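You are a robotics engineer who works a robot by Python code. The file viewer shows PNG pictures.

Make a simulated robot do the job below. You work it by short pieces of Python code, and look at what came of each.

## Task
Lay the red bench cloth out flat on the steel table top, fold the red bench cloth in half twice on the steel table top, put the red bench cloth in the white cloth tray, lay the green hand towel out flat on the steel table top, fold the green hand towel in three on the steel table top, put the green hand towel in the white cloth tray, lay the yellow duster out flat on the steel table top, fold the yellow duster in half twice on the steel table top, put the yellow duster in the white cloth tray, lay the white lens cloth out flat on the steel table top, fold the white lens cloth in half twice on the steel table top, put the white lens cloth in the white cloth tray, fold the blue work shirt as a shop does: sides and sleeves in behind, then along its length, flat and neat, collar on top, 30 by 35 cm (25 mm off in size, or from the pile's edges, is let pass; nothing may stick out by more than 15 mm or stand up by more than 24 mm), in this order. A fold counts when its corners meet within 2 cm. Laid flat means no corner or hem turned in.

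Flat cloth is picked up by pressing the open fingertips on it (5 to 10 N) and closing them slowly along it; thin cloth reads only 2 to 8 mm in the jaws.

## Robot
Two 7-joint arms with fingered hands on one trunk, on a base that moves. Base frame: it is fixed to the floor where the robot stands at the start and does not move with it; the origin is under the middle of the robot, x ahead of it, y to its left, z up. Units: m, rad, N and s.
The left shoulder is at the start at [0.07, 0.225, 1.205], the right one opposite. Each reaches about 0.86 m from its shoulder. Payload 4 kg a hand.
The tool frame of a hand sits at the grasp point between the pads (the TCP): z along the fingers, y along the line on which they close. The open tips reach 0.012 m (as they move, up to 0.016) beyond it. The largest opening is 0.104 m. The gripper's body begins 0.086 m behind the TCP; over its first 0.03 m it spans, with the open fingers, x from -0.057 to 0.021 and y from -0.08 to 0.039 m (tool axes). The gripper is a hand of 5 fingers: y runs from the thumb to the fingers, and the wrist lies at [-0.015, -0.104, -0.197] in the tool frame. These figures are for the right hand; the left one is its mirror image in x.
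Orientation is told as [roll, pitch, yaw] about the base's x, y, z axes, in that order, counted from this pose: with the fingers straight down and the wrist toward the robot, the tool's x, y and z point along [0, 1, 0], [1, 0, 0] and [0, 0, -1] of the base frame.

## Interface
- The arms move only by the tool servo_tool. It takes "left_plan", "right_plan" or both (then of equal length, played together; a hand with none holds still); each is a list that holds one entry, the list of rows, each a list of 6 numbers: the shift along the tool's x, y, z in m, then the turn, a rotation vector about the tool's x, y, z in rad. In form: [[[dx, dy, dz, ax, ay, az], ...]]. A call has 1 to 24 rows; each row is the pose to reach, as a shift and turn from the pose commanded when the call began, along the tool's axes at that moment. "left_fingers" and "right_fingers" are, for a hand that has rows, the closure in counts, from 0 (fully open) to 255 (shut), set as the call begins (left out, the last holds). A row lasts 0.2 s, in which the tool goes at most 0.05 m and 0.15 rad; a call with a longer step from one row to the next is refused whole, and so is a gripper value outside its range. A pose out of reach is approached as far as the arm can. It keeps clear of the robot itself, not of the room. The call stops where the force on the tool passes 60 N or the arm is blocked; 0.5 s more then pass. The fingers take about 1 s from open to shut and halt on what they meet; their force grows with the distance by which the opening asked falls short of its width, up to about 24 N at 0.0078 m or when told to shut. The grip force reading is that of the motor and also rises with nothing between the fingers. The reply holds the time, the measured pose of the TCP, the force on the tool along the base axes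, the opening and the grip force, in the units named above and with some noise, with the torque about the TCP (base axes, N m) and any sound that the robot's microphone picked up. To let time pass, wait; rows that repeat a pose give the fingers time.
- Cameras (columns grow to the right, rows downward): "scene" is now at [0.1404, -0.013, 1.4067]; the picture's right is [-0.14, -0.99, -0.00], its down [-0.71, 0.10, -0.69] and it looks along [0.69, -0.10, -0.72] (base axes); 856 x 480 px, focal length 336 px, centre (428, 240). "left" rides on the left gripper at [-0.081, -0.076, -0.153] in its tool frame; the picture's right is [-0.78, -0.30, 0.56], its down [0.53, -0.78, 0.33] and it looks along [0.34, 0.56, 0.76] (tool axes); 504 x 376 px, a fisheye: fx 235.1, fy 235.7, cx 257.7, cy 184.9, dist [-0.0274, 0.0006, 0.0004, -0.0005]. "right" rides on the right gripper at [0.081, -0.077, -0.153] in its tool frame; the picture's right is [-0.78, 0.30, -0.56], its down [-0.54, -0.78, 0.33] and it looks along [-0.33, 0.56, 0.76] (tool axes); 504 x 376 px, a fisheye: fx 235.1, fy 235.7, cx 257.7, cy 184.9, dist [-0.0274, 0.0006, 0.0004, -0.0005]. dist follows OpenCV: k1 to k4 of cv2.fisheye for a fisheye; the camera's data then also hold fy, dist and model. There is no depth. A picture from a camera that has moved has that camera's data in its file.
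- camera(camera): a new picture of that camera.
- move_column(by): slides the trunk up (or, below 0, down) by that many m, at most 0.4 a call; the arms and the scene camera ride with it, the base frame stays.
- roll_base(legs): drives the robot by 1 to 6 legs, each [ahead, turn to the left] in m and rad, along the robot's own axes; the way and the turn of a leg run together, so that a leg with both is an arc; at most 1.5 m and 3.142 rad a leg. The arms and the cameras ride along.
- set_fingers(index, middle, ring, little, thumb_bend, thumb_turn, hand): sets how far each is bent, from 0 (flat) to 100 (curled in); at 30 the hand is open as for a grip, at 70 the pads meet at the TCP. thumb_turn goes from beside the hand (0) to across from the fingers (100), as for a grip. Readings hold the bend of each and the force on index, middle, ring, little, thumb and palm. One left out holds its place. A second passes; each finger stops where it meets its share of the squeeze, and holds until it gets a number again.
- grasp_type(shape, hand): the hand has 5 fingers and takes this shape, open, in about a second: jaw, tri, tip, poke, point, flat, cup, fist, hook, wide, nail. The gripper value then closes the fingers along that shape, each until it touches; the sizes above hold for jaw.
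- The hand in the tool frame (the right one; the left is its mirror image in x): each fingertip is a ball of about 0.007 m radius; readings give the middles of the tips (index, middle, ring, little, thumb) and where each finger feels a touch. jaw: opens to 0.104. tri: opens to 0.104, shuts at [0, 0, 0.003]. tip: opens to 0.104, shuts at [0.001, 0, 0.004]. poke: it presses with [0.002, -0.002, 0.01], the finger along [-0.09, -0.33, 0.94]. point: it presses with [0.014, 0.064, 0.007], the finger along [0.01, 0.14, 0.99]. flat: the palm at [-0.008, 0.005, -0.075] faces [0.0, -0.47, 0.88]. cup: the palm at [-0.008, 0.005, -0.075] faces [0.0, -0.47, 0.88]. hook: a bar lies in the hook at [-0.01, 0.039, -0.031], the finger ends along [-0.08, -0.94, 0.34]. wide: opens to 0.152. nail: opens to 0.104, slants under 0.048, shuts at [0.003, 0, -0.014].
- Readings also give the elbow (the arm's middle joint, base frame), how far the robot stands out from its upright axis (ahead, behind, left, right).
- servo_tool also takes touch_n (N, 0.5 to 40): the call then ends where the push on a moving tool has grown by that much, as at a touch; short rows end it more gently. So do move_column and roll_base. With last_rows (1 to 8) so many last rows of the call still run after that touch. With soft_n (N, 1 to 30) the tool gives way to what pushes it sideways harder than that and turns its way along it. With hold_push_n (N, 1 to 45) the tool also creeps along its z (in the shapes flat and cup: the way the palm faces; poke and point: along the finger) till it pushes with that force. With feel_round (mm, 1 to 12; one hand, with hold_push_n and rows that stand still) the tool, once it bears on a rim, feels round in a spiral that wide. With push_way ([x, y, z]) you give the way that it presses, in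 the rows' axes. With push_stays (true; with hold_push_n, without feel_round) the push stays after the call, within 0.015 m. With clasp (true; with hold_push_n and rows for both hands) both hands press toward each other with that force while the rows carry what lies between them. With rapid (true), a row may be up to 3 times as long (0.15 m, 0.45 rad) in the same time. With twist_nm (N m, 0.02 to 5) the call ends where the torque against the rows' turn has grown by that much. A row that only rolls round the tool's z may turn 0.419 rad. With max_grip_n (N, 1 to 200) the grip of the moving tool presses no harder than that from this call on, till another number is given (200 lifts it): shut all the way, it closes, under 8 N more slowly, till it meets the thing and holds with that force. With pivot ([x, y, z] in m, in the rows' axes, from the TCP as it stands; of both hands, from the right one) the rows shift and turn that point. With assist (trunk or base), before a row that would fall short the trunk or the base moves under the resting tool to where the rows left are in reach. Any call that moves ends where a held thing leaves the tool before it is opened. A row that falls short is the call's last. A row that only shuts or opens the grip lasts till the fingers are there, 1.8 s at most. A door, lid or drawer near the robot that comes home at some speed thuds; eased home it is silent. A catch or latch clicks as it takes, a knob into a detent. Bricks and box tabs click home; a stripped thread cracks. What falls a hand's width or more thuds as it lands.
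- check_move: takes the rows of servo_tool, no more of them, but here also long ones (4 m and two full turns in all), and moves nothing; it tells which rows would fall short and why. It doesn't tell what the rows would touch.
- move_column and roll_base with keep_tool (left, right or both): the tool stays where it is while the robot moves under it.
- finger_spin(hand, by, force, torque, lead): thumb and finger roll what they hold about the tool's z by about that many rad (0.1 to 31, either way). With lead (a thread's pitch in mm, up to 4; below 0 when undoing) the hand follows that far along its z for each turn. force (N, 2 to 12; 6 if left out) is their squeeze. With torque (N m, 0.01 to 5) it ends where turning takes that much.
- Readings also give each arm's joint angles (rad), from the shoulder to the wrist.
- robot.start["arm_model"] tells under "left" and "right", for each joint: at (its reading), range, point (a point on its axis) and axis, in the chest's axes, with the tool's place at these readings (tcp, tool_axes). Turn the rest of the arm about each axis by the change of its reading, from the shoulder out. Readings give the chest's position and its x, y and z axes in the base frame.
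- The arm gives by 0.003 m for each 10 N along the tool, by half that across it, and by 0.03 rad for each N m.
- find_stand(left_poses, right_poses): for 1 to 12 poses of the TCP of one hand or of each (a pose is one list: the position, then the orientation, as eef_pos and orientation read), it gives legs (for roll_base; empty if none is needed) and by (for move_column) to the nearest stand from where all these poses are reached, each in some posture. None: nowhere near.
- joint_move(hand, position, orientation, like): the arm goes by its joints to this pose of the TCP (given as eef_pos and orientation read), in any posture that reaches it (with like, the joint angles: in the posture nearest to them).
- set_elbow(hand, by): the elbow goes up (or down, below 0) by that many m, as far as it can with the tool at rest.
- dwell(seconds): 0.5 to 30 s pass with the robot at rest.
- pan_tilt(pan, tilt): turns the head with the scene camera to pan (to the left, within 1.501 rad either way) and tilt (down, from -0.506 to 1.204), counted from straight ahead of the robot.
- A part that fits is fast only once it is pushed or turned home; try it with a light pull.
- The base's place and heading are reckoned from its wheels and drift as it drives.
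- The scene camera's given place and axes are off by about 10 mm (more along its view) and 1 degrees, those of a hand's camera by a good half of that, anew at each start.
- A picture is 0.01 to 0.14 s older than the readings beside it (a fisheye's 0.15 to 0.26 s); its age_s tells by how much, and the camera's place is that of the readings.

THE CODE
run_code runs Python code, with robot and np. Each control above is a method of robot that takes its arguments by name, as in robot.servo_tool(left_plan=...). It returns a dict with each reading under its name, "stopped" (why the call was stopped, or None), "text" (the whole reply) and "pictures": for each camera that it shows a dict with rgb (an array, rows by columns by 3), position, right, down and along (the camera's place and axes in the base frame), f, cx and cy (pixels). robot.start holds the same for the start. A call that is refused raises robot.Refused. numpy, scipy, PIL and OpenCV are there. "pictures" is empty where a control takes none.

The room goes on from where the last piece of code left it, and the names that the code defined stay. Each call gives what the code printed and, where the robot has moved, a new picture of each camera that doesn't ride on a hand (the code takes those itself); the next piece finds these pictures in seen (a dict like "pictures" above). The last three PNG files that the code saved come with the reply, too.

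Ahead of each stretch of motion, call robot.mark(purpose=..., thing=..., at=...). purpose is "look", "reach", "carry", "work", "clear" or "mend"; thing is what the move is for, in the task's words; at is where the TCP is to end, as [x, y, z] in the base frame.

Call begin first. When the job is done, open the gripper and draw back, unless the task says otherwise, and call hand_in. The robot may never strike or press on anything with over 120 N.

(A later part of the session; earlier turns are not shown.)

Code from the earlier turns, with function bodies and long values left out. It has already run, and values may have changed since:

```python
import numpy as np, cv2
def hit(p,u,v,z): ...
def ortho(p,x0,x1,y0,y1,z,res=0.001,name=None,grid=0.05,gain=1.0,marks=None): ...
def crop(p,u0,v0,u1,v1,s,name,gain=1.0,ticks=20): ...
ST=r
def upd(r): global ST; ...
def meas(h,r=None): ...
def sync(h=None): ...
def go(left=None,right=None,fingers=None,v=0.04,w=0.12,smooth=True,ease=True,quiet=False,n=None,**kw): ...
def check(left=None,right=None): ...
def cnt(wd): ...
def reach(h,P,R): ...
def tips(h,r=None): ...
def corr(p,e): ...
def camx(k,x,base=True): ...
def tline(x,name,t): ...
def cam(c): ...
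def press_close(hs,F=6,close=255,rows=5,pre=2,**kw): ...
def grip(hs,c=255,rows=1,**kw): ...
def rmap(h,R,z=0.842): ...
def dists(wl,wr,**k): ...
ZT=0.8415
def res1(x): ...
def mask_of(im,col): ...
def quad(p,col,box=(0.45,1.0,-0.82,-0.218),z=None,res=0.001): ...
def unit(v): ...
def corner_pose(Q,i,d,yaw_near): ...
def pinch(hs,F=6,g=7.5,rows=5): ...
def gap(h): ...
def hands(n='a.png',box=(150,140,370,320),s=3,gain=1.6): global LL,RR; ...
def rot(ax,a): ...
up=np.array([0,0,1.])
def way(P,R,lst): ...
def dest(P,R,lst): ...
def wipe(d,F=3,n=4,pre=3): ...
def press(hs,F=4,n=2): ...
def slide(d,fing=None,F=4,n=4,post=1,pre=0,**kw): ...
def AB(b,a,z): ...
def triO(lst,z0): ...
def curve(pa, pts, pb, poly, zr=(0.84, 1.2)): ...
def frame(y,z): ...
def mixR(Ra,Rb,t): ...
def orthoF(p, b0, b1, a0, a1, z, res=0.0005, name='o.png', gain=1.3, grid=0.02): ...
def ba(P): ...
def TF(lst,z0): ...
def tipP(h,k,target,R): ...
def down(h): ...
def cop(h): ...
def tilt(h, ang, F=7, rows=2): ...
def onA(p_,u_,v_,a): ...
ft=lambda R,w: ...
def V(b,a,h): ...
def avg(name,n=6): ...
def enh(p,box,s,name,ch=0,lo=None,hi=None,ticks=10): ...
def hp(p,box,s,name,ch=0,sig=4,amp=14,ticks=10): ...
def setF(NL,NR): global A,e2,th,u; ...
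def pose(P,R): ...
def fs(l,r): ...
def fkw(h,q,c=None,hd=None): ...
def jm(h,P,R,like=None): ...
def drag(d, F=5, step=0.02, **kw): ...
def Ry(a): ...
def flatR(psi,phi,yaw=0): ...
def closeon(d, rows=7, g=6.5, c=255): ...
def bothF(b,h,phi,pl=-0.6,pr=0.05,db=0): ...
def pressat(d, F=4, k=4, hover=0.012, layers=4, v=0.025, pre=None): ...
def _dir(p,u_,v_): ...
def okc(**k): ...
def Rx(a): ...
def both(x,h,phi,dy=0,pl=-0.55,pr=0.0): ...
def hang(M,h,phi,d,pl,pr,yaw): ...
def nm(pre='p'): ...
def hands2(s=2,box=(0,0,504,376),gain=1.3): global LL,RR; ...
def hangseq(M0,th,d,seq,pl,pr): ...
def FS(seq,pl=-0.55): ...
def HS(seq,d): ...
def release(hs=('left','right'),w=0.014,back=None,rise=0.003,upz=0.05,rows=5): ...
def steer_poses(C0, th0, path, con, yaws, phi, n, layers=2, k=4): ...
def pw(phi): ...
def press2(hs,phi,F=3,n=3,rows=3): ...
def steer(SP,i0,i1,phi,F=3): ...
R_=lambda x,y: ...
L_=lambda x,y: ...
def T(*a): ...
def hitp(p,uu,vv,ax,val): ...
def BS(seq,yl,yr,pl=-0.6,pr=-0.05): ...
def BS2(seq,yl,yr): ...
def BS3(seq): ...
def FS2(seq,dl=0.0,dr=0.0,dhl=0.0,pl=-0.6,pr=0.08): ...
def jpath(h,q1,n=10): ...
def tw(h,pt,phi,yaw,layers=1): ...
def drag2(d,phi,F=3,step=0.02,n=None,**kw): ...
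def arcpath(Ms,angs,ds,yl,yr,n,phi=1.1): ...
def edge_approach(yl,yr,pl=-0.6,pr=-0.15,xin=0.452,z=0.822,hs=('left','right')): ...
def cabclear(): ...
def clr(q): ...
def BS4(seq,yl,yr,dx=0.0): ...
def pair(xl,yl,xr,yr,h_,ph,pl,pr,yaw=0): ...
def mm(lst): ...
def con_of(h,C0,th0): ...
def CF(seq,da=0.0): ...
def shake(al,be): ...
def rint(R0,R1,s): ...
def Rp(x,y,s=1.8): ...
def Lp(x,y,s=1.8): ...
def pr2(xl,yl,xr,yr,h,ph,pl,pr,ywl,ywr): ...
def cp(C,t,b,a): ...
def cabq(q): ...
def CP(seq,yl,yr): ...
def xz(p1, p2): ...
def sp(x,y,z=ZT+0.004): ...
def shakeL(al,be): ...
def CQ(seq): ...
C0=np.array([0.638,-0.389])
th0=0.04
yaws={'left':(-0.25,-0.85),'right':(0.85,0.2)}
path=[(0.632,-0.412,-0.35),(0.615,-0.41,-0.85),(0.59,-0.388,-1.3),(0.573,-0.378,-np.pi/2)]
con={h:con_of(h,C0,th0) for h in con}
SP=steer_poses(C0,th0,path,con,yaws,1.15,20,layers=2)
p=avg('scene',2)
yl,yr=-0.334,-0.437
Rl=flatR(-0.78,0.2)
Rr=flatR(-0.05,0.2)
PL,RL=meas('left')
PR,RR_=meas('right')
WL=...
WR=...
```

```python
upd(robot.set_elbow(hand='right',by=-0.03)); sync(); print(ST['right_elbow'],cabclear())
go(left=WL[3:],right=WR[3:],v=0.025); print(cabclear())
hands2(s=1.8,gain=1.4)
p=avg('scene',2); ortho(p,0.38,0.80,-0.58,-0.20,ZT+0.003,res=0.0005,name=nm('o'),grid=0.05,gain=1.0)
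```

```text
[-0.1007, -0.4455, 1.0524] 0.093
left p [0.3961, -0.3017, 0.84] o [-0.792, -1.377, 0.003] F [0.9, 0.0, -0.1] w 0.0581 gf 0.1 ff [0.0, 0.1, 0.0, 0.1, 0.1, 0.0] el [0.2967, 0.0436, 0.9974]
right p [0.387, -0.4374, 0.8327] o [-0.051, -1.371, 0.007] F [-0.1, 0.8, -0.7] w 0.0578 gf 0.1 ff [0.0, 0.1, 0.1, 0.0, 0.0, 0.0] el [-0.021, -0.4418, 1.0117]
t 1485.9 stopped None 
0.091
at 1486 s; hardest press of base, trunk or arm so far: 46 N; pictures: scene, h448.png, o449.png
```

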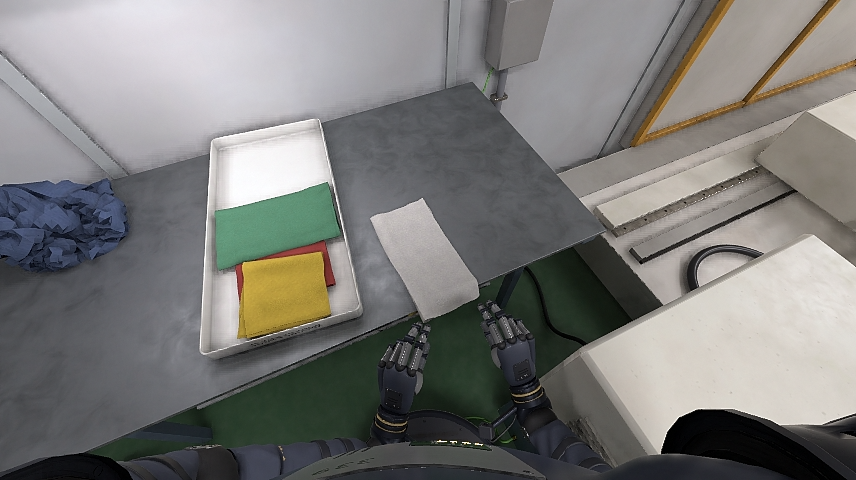

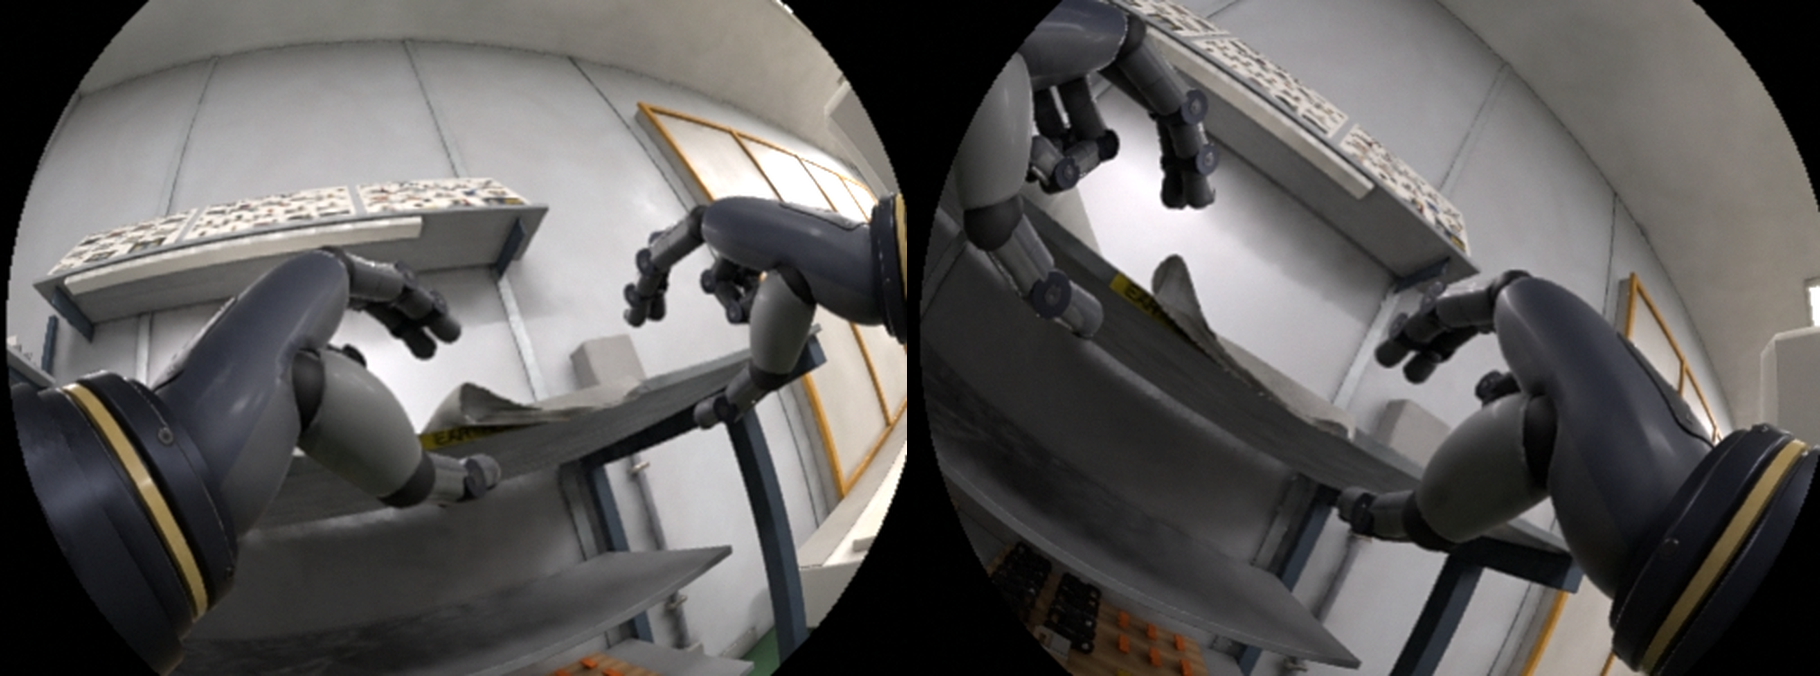

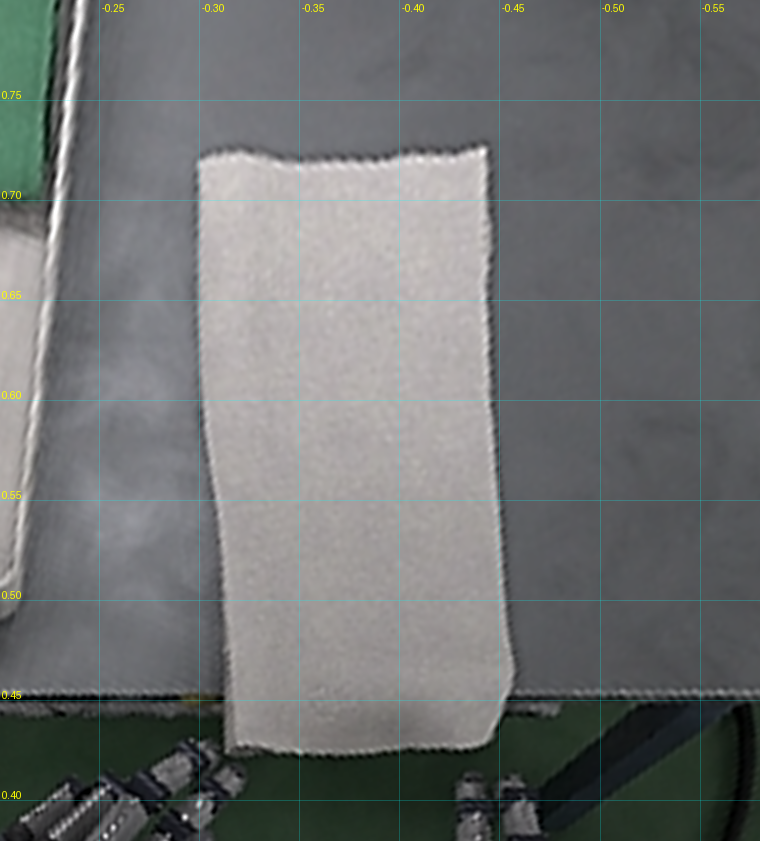

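```python
yl,yr=-0.335,-0.436
go(left=[(np.array([0.441,yl,0.842]),Rl)],right=[(np.array([0.457,yr,0.831]),Rr)],v=0.02,quiet=True)
go(left=[(np.array([0.440,yl,0.845]),Rl),(np.array([0.438,yl,0.847]),Rl)],right=[(np.array([0.452,yr,0.838]),Rr),(np.array([0.440,yr,0.844]),Rr)],fingers={'left':cnt(0.034),'right':cnt(0.028)},n=6)
print(cabclear(),tips('left')[4],tips('right')[4])
hands2(s=3,box=(150,130,400,310),gain=1.5)
```

```text
left p [0.4408, -0.3361, 0.8462] o [-0.778, -1.377, -0.005] F [-0.8, -0.3, -0.1] w 0.0348 gf 0.1 ff [0.0, 0.0, 0.0, 0.1, 0.1, 0.0] el [0.3155, 0.0187, 1.0063]
right p [0.4426, -0.4375, 0.8425] o [-0.051, -1.369, 0.005] F [-0.1, 0.0, -0.5] w 0.0293 gf 0.2 ff [0.0, 0.0, 0.0, 0.1, 0.1, 0.0] el [0.0108, -0.4409, 1.0032]
t 1489.1 stopped None 
0.091 [ 0.4377 -0.3383  0.8218] [ 0.4408 -0.4376  0.8222]
at 1489 s; hardest press of base, trunk or arm so far: 46 N; pictures: scene, h450.png
```

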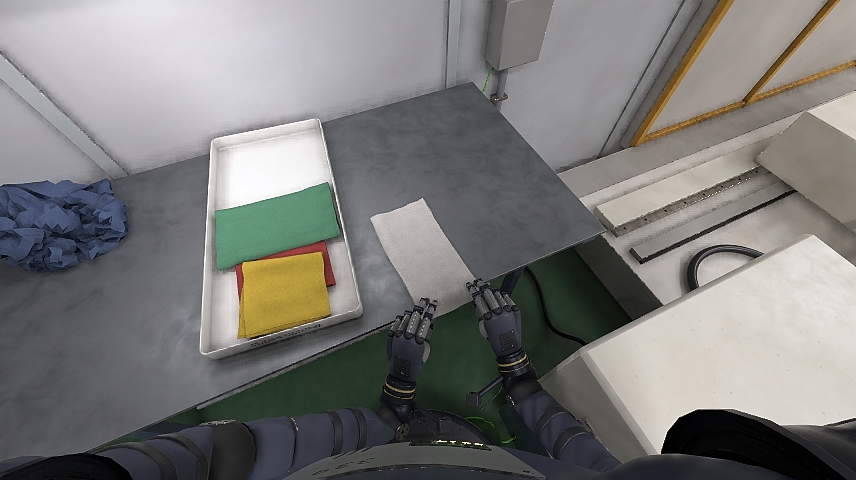

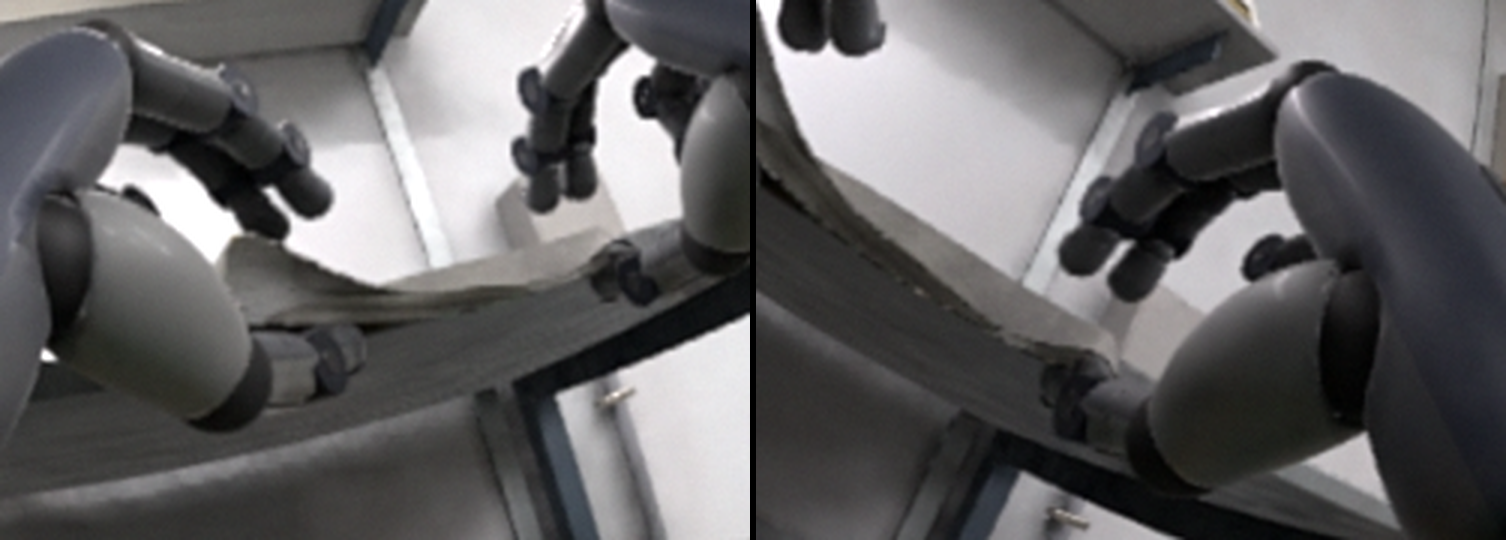

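```python
closeon({'left':[(0.438,yl,0.851)],'right':[(0.438,yr,0.851)]},rows=8,g=6)
hands2(s=3,box=(150,130,400,310),gain=1.5)
p=avg('scene',2); ortho(p,0.38,0.80,-0.58,-0.20,ZT+0.003,res=0.0005,name=nm('o'),grid=0.05,gain=1.0)
```

```text
left p [0.4408, -0.3364, 0.8528] o [-0.778, -1.377, -0.005] F [-1.0, 0.2, -0.1] w 0.0 gf 6.3 ff [0.0, 0.0, 0.1, 0.1, 0.0, 0.0] el [0.3189, 0.0224, 1.005]
right p [0.4397, -0.4389, 0.8497] o [-0.049, -1.37, 0.005] F [-0.6, 0.8, 0.5] w 0.0 gf 6.0 ff [0.0, 0.0, 0.0, 0.0, 0.0, 0.0] el [0.0058, -0.4412, 1.003]
t 1491.2 stopped None 
left gap [0.0152, 0.0173]
right gap [0.015, 0.0134]
at 1491 s; hardest press of base, trunk or arm so far: 46 N; pictures: scene, h451.png, o452.png
```

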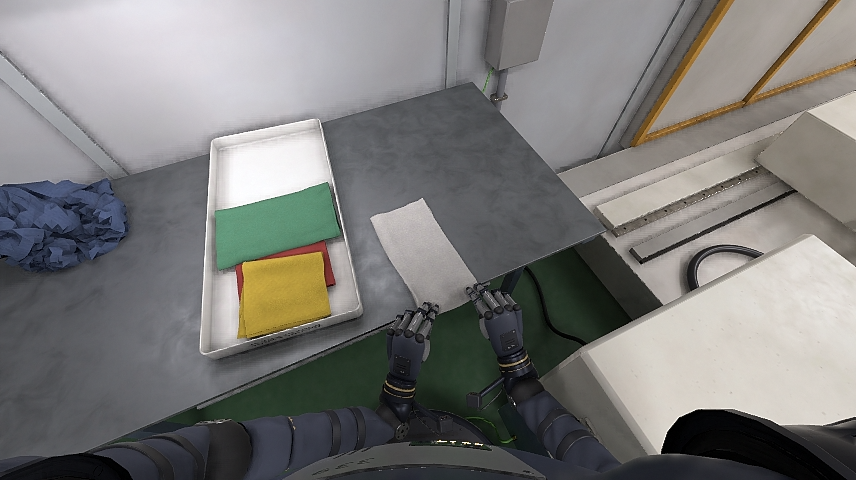

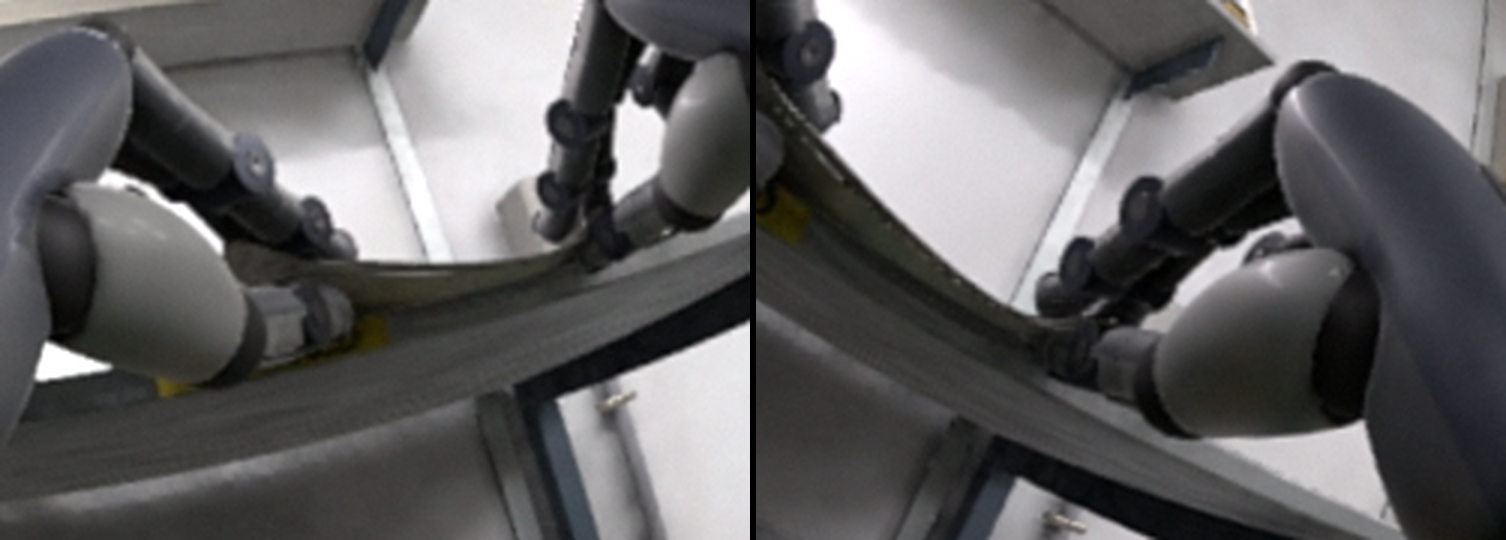

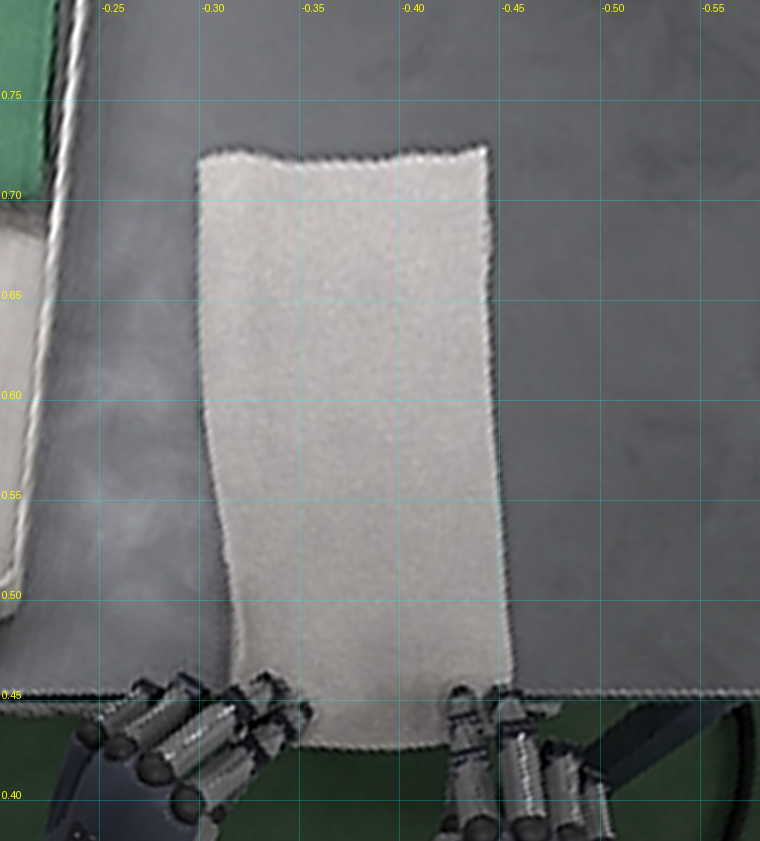

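```python
robot.mark(purpose='work',thing='white lens cloth',at=[0.697,-0.321,ZT+0.028])
WL,WR=CQ([(0.457,-0.334,0.457,-0.437,0.058,0.4,-0.76,-0.05)])
go(left=WL,right=WR,v=0.025,quiet=True); print(cabclear())
WL,WR=CQ([(0.497,-0.332,0.497,-0.435,0.102,0.72,-0.72,-0.02)])
go(left=WL,right=WR,v=0.025,quiet=True); print(cabclear(),gap('left'),gap('right'))
hands2(s=1.8,gain=1.3)
p=avg('scene',2); ortho(p,0.45,0.82,-0.58,-0.20,ZT+0.003,res=0.0006,name=nm('o'),grid=0.05,gain=1.0)
```

```text
0.094
0.15 [0.0156, 0.015] [0.014, 0.0134]
at 1494 s; hardest press of base, trunk or arm so far: 46 N; pictures: scene, h453.png, o454.png
```

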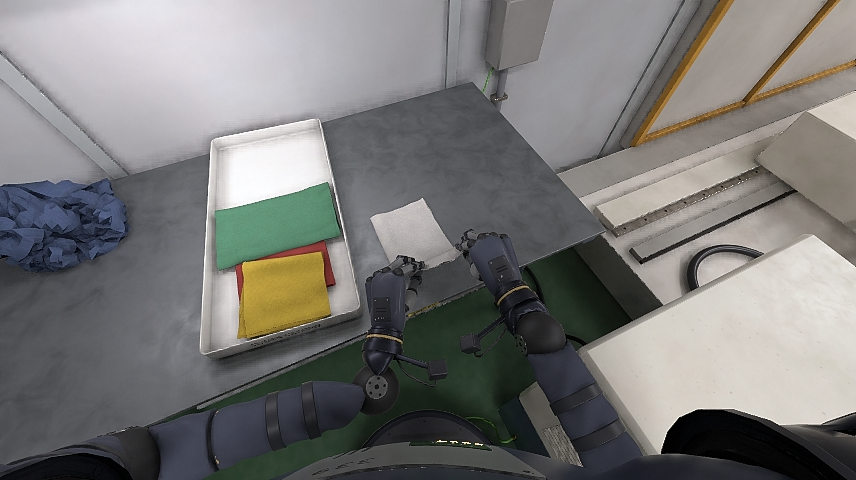

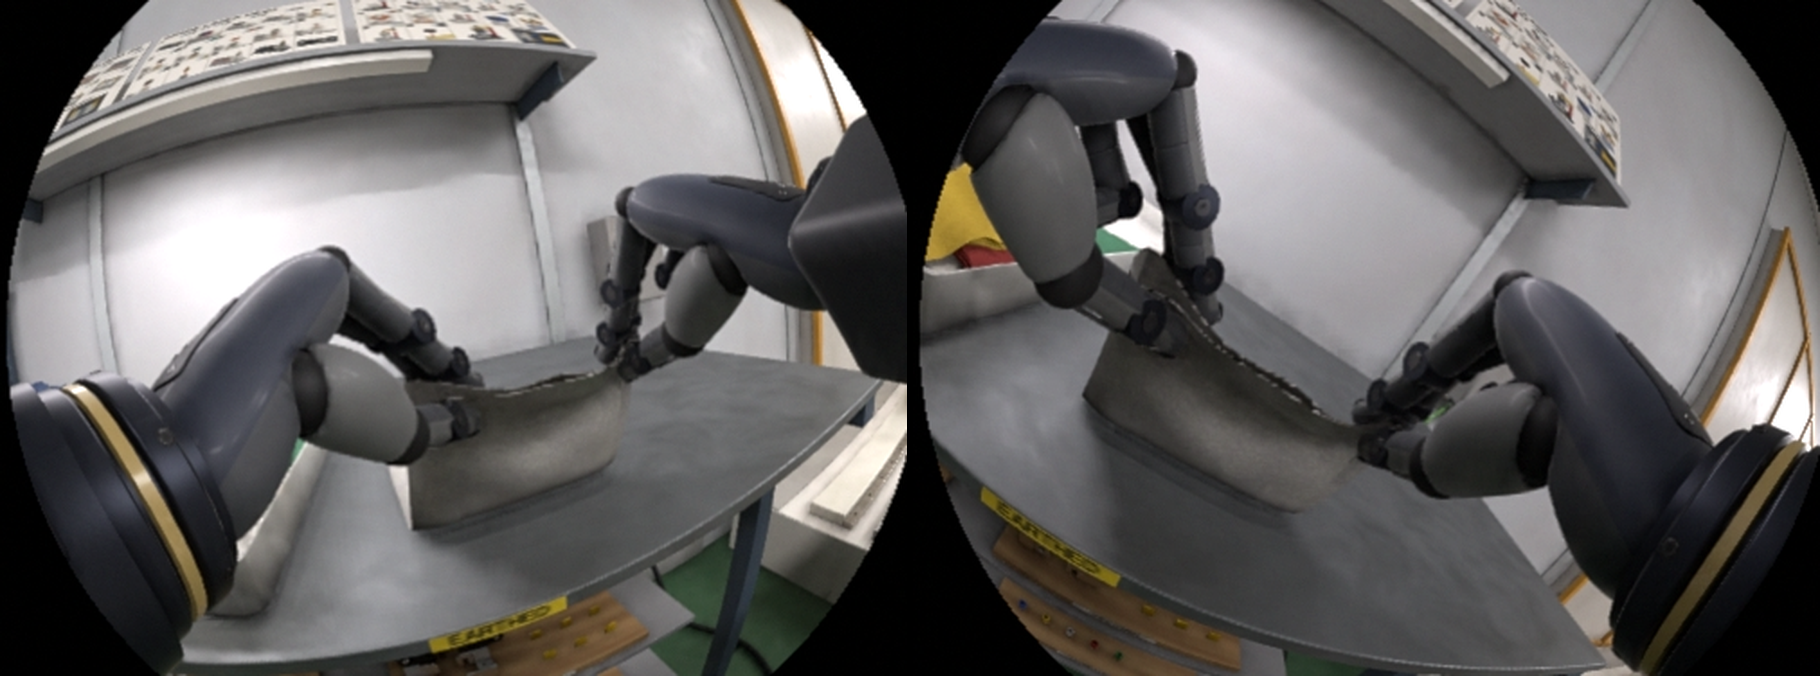

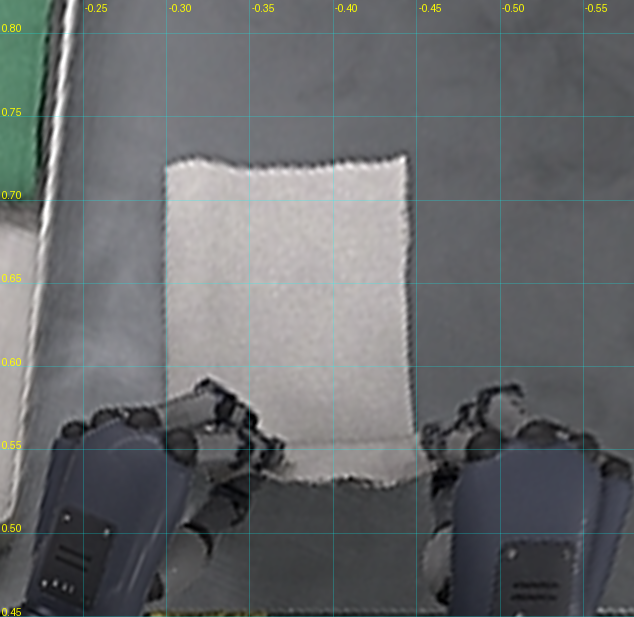

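```python
print(hit(*Lp(413,528),ZT+0.003),hit(*Rp(1297,510),ZT+0.005))
WL,WR=CQ([(0.568,-0.328,0.569,-0.431,0.128,1.1,-0.68,0.03),(0.638,-0.324,0.640,-0.427,0.102,1.45,-0.63,0.07),(0.672,-0.322,0.675,-0.425,0.056,1.66,-0.6,0.1)])
if okc(left=WL,right=WR):
    go(left=WL,right=WR,v=0.025); print(cabclear(),gap('left'),gap('right'))
    hands2(s=1.8,gain=1.2)
    p=avg('scene',2); ortho(p,0.50,0.80,-0.55,-0.22,ZT+0.003,res=0.0004,name=nm('o'),grid=0.05,gain=1.0)
else: check(left=WL,right=WR)
```

```text
[ 0.553  -0.303   0.8445] [ 0.559  -0.4562  0.8465]
left p [0.6712, -0.3226, 0.897] o [-0.606, 0.088, -0.001] F [-0.4, -0.2, 0.2] w 0.0 gf 6.4 ff [0.0, 0.1, 0.0, 0.0, 0.0, 0.0] el [0.4692, 0.0908, 1.0996]
right p [0.676, -0.4267, 0.897] o [0.1, 0.089, -0.006] F [0.7, 0.9, -0.1] w 0.0 gf 5.9 ff [0.1, 0.0, 0.0, 0.0, 0.0, 0.0] el [0.2799, -0.5061, 1.0823]
t 1497.1 stopped None 
0.208 [0.0156, 0.015] [0.014, 0.0134]
at 1497 s; hardest press of base, trunk or arm so far: 46 N; pictures: scene, h455.png, o456.png
```

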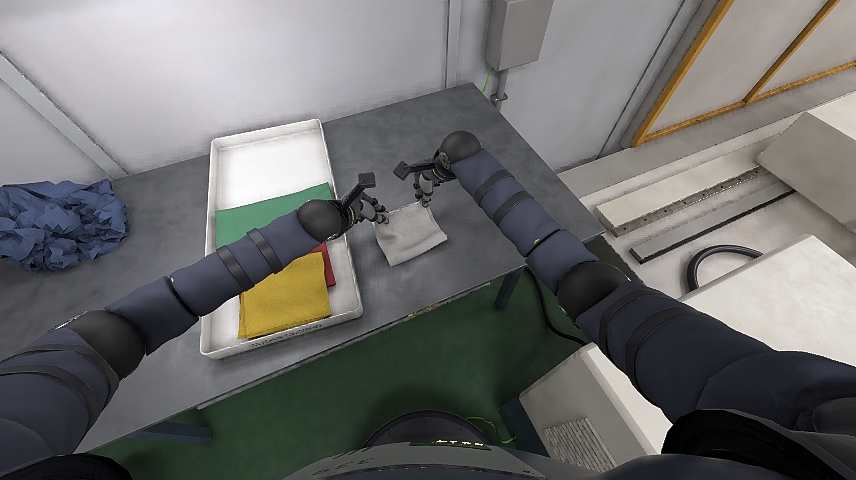

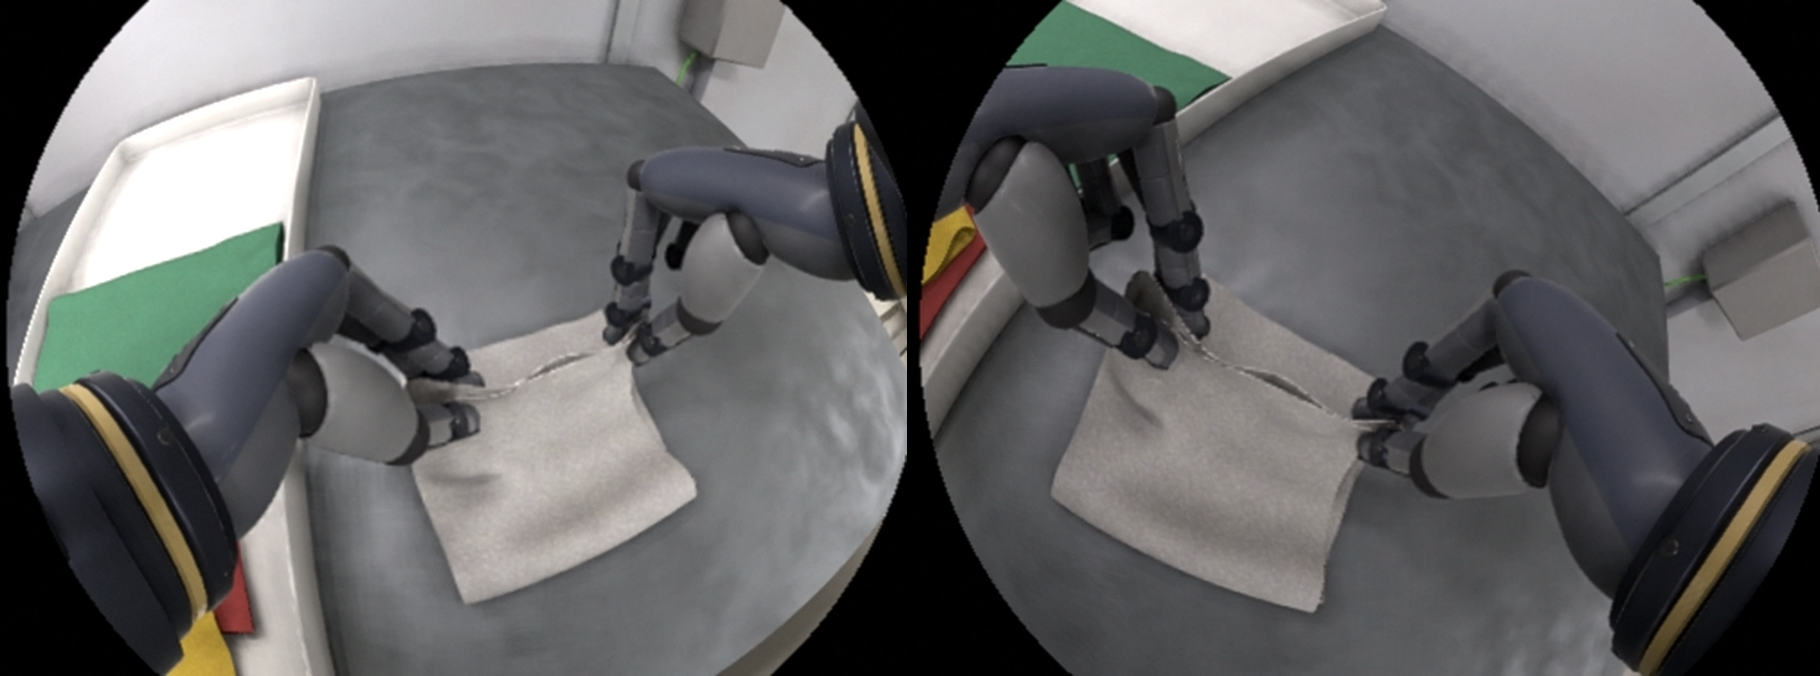

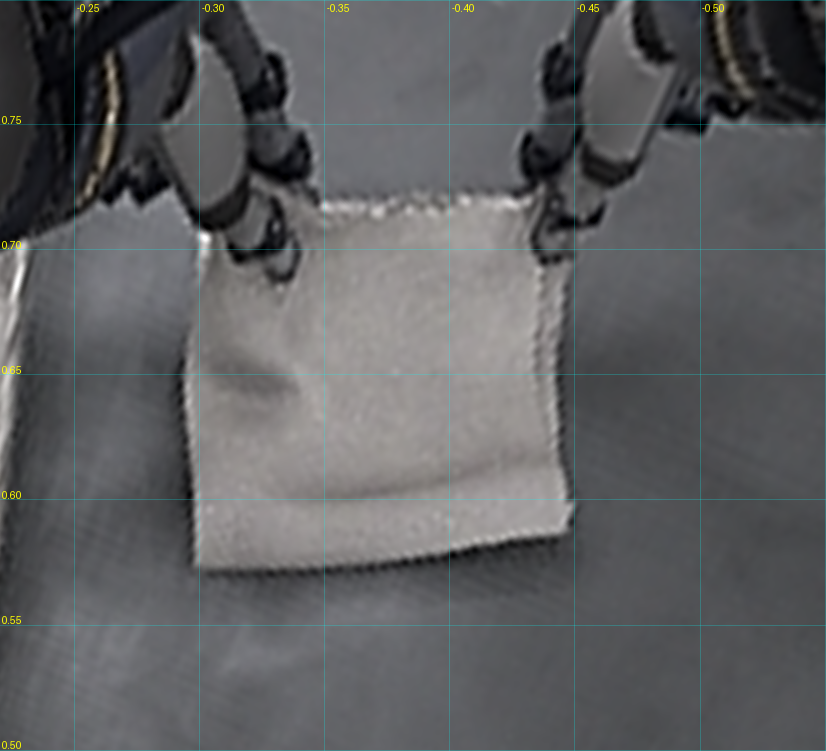

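```python
WL,WR=CQ([(0.690,-0.328,0.693,-0.432,0.042,1.7,-0.62,0.06),(0.699,-0.330,0.701,-0.434,0.030,1.73,-0.63,0.05)])
go(left=WL,right=WR,v=0.012); print(gap('left'),gap('right'))
hands2(s=1.8,gain=1.2)
p=avg('scene',3); ortho(p,0.52,0.78,-0.52,-0.24,ZT+0.003,res=0.0003,name=nm('o'),grid=0.05,gain=1.0)
RR=avg('right',3); crop(RR,170,170,310,360,6,nm('c'),gain=1.5,ticks=10)
```

```text
left p [0.699, -0.331, 0.8687] o [-0.631, 0.156, 0.001] F [-0.6, -0.4, 0.5] w 0.0 gf 6.2 ff [0.0, 0.0, 0.0, 0.0, 0.1, 0.0] el [0.4797, 0.0657, 1.1005]
right p [0.7017, -0.4347, 0.8717] o [0.052, 0.162, -0.005] F [-0.1, 0.4, 0.5] w 0.0 gf 5.8 ff [0.0, 0.0, 0.0, 0.0, 0.0, 0.0] el [0.3227, -0.4889, 1.1094]
t 1498.8 stopped None 
[0.0156, 0.015] [0.014, 0.0134]
at 1499 s; hardest press of base, trunk or arm so far: 46 N; pictures: scene, h457.png, o458.png, c459.png
```

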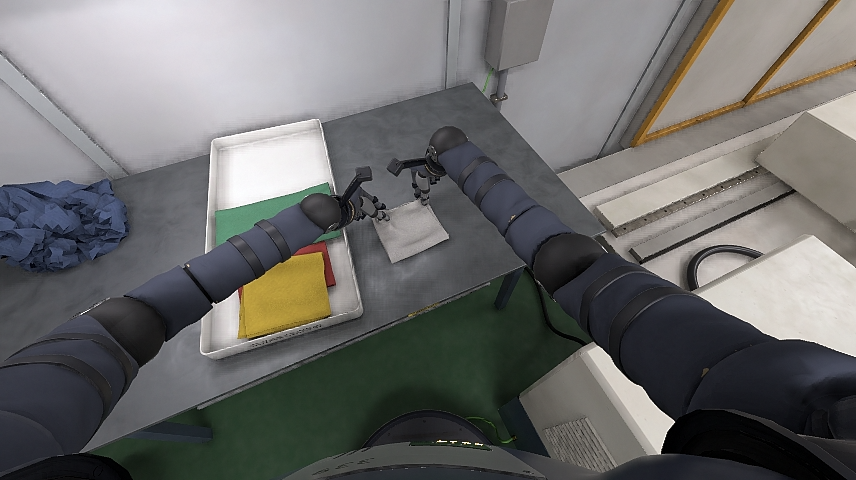

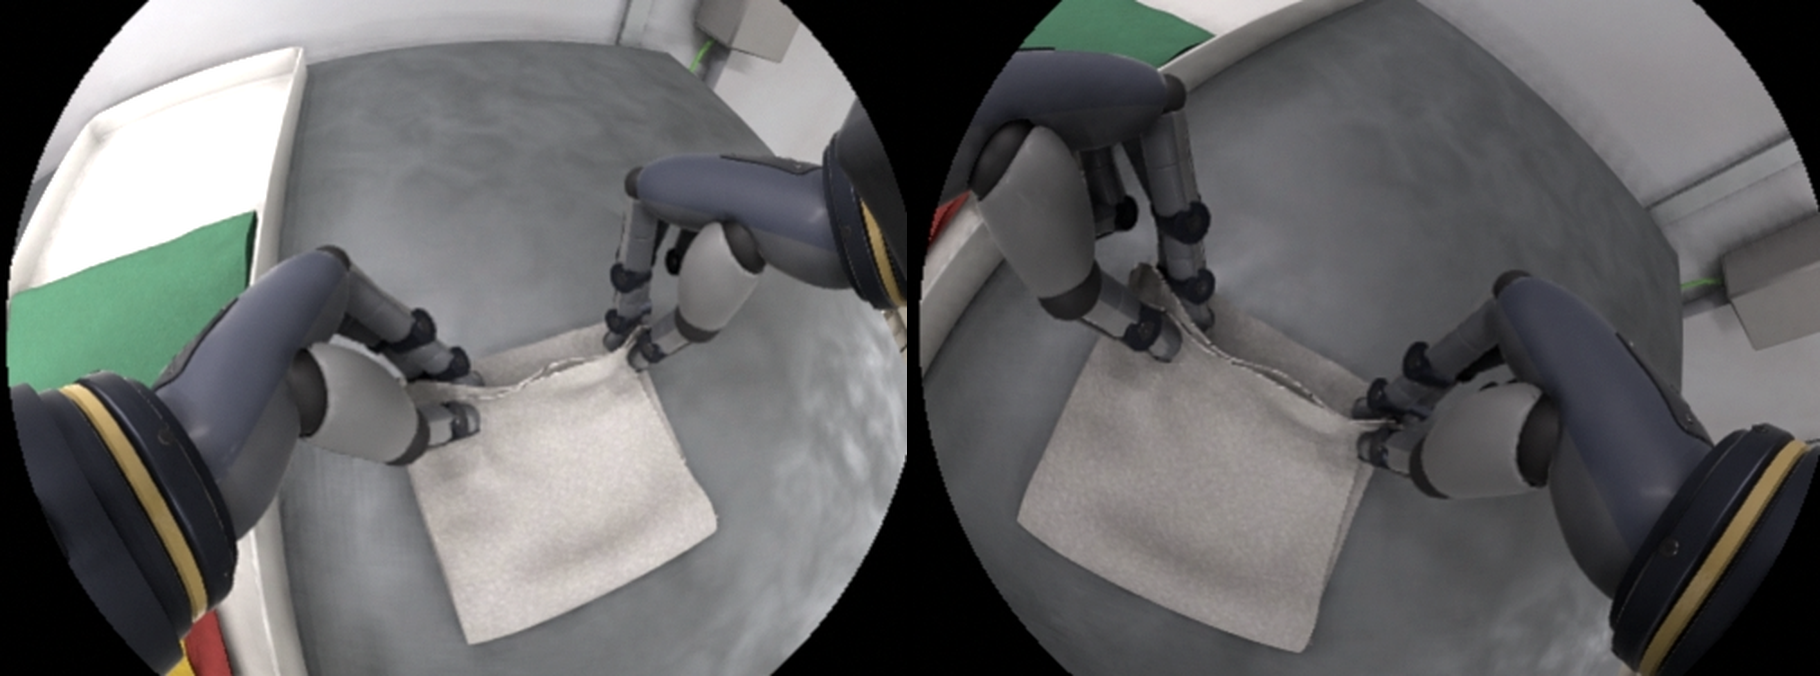

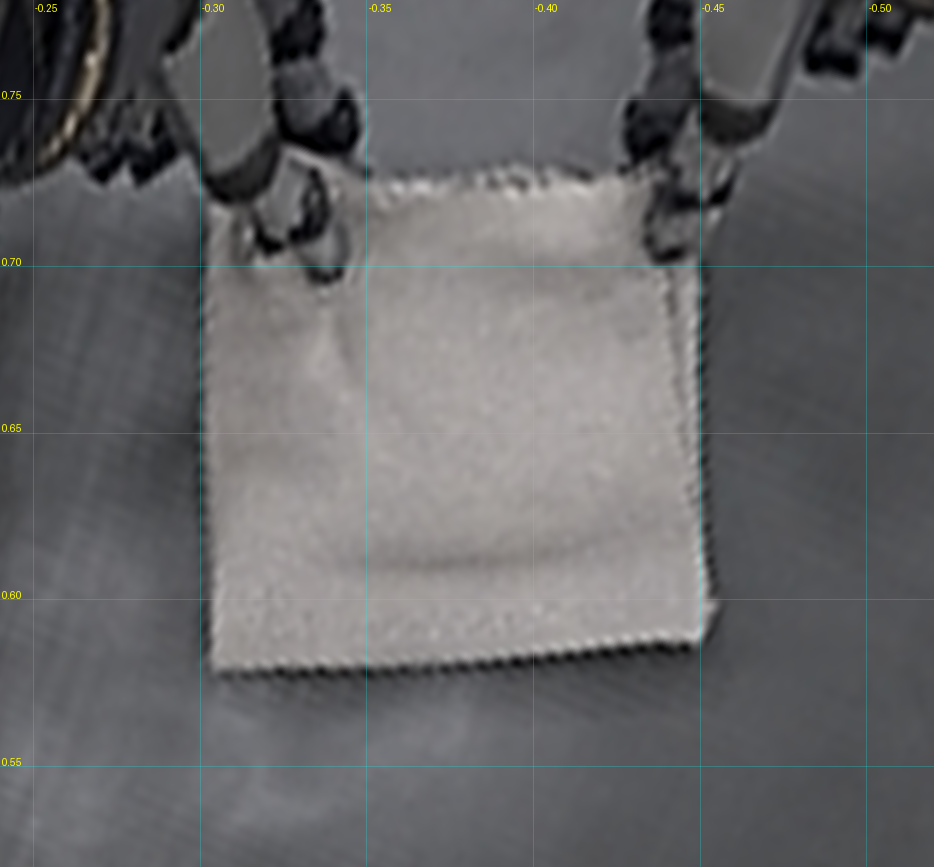

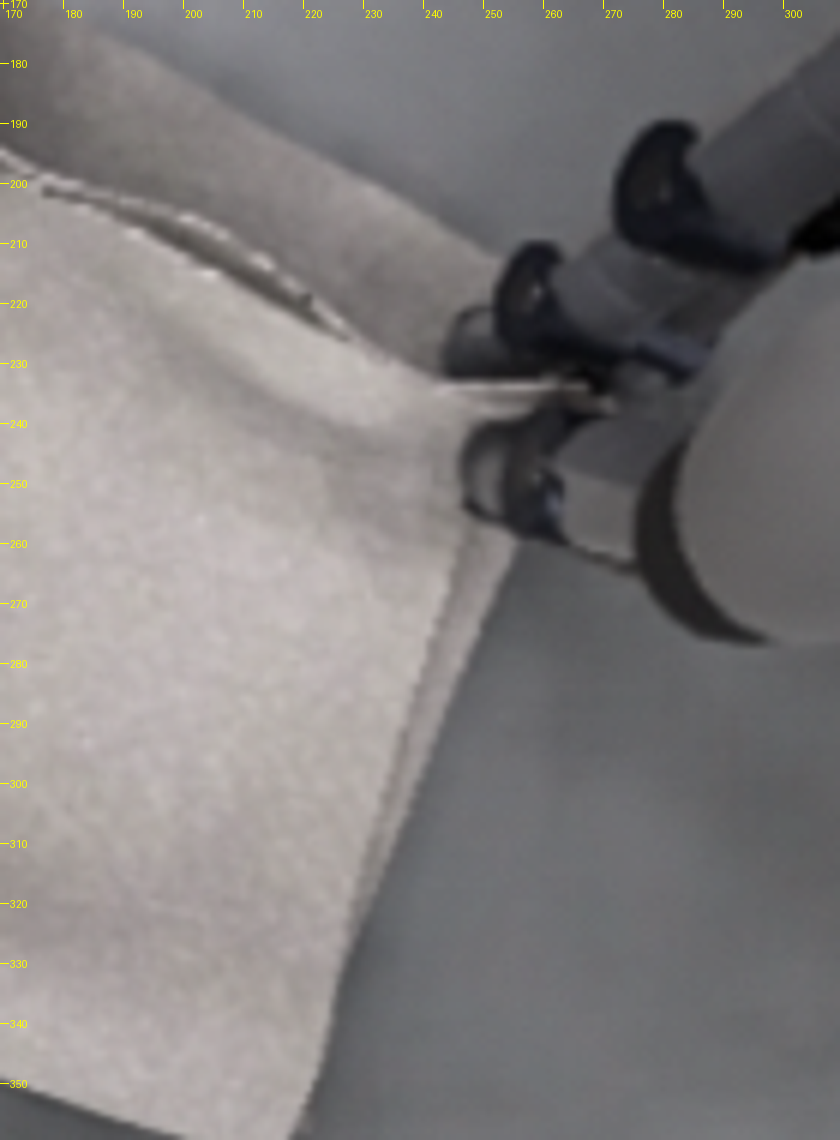

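```python
print(hit(RR,230,200,ZT+0.003),hit(RR,252,212,ZT+0.003),hit(RR,190,178,ZT+0.003))
robot.mark(purpose='clear',thing='white lens cloth',at=[0.745,-0.33,ZT+0.09])
release(w=0.024)
WL,WR=CQ([(0.724,-0.330,0.726,-0.435,0.036,1.72,-0.63,0.05),(0.742,-0.329,0.744,-0.437,0.048,1.68,-0.6,0.05),(0.745,-0.32,0.747,-0.45,0.095,1.55,-0.45,0.05)])
go(left=WL,right=WR,v=0.018,quiet=True)
hands2(s=1.8,gain=1.2)
p=avg('scene',3); ortho(p,0.52,0.78,-0.52,-0.24,ZT+0.005,res=0.0003,name=nm('o'),grid=0.05,gain=1.0)
```

```text
[ 0.725  -0.4049  0.8445] [ 0.7257 -0.4287  0.8445] [ 0.7235 -0.364   0.8445]
[[0.0409, 0.041], [0.0403, 0.0402]]
at 1502 s; hardest press of base, trunk or arm so far: 46 N; pictures: scene, h460.png, o461.png
```

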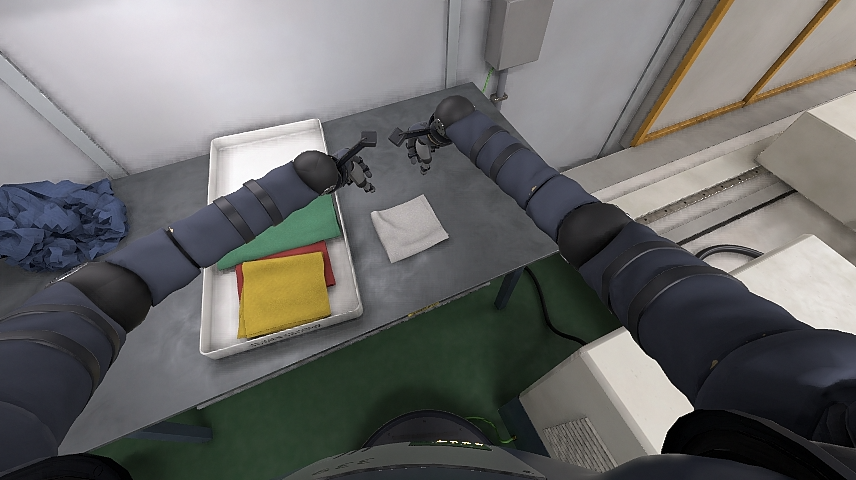

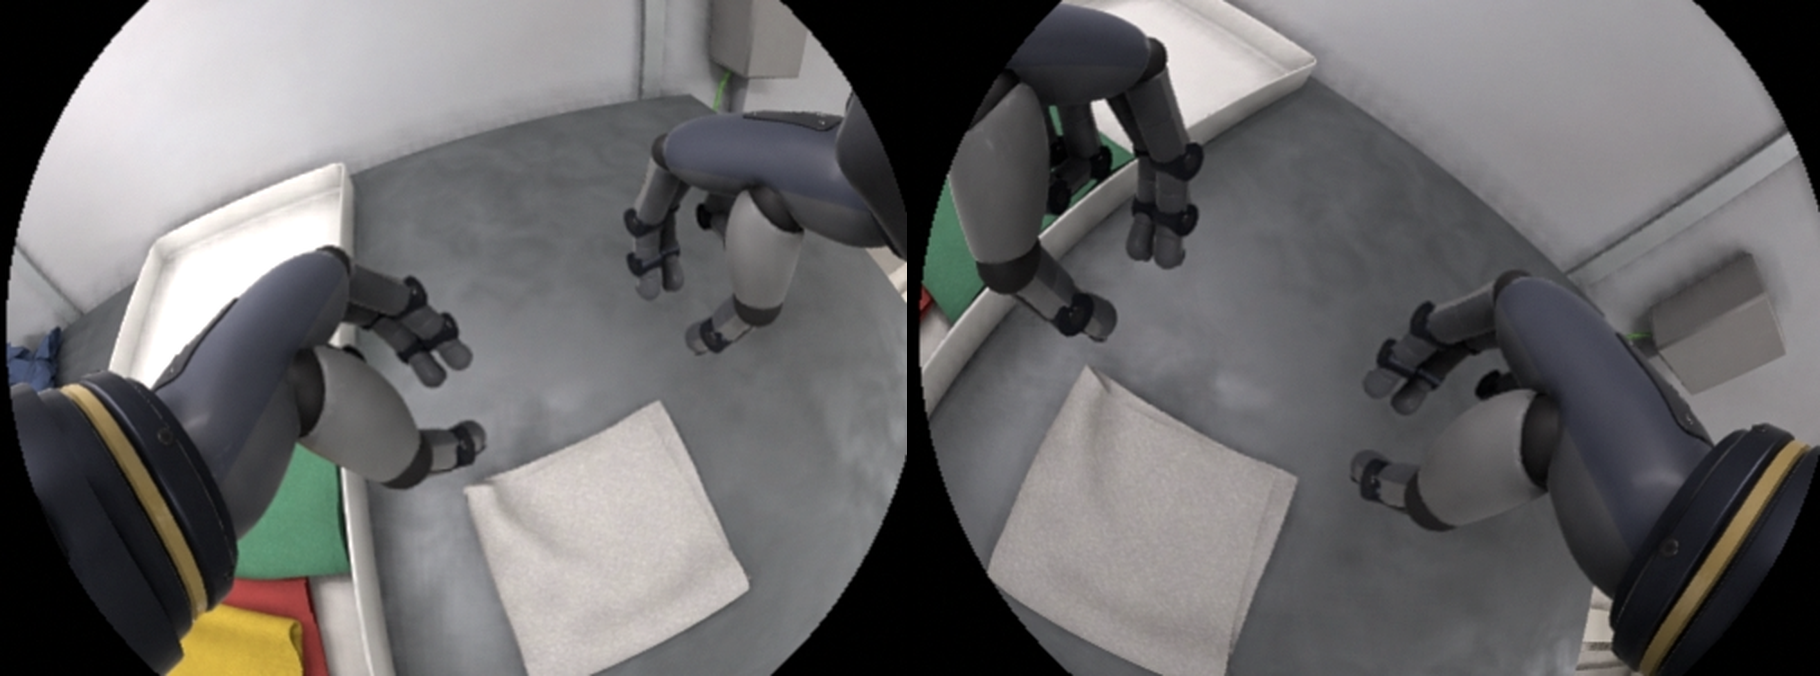

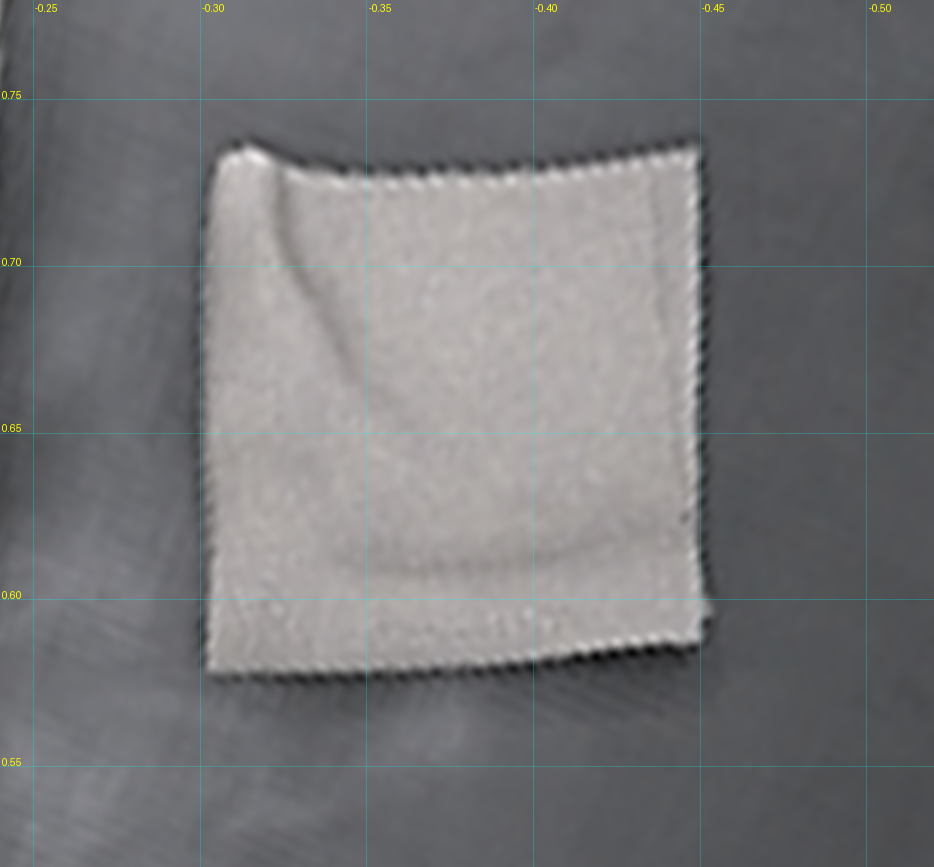

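```python
RR=avg('right',4); LL=avg('left',4)
crop(RR,80,190,230,300,8,nm('c'),gain=1.4,ticks=10)
crop(LL,245,205,395,300,8,nm('c'),gain=1.1,ticks=10)
```

```text
at 1502 s; hardest press of base, trunk or arm so far: 46 N; pictures: c462.png, c463.png
```

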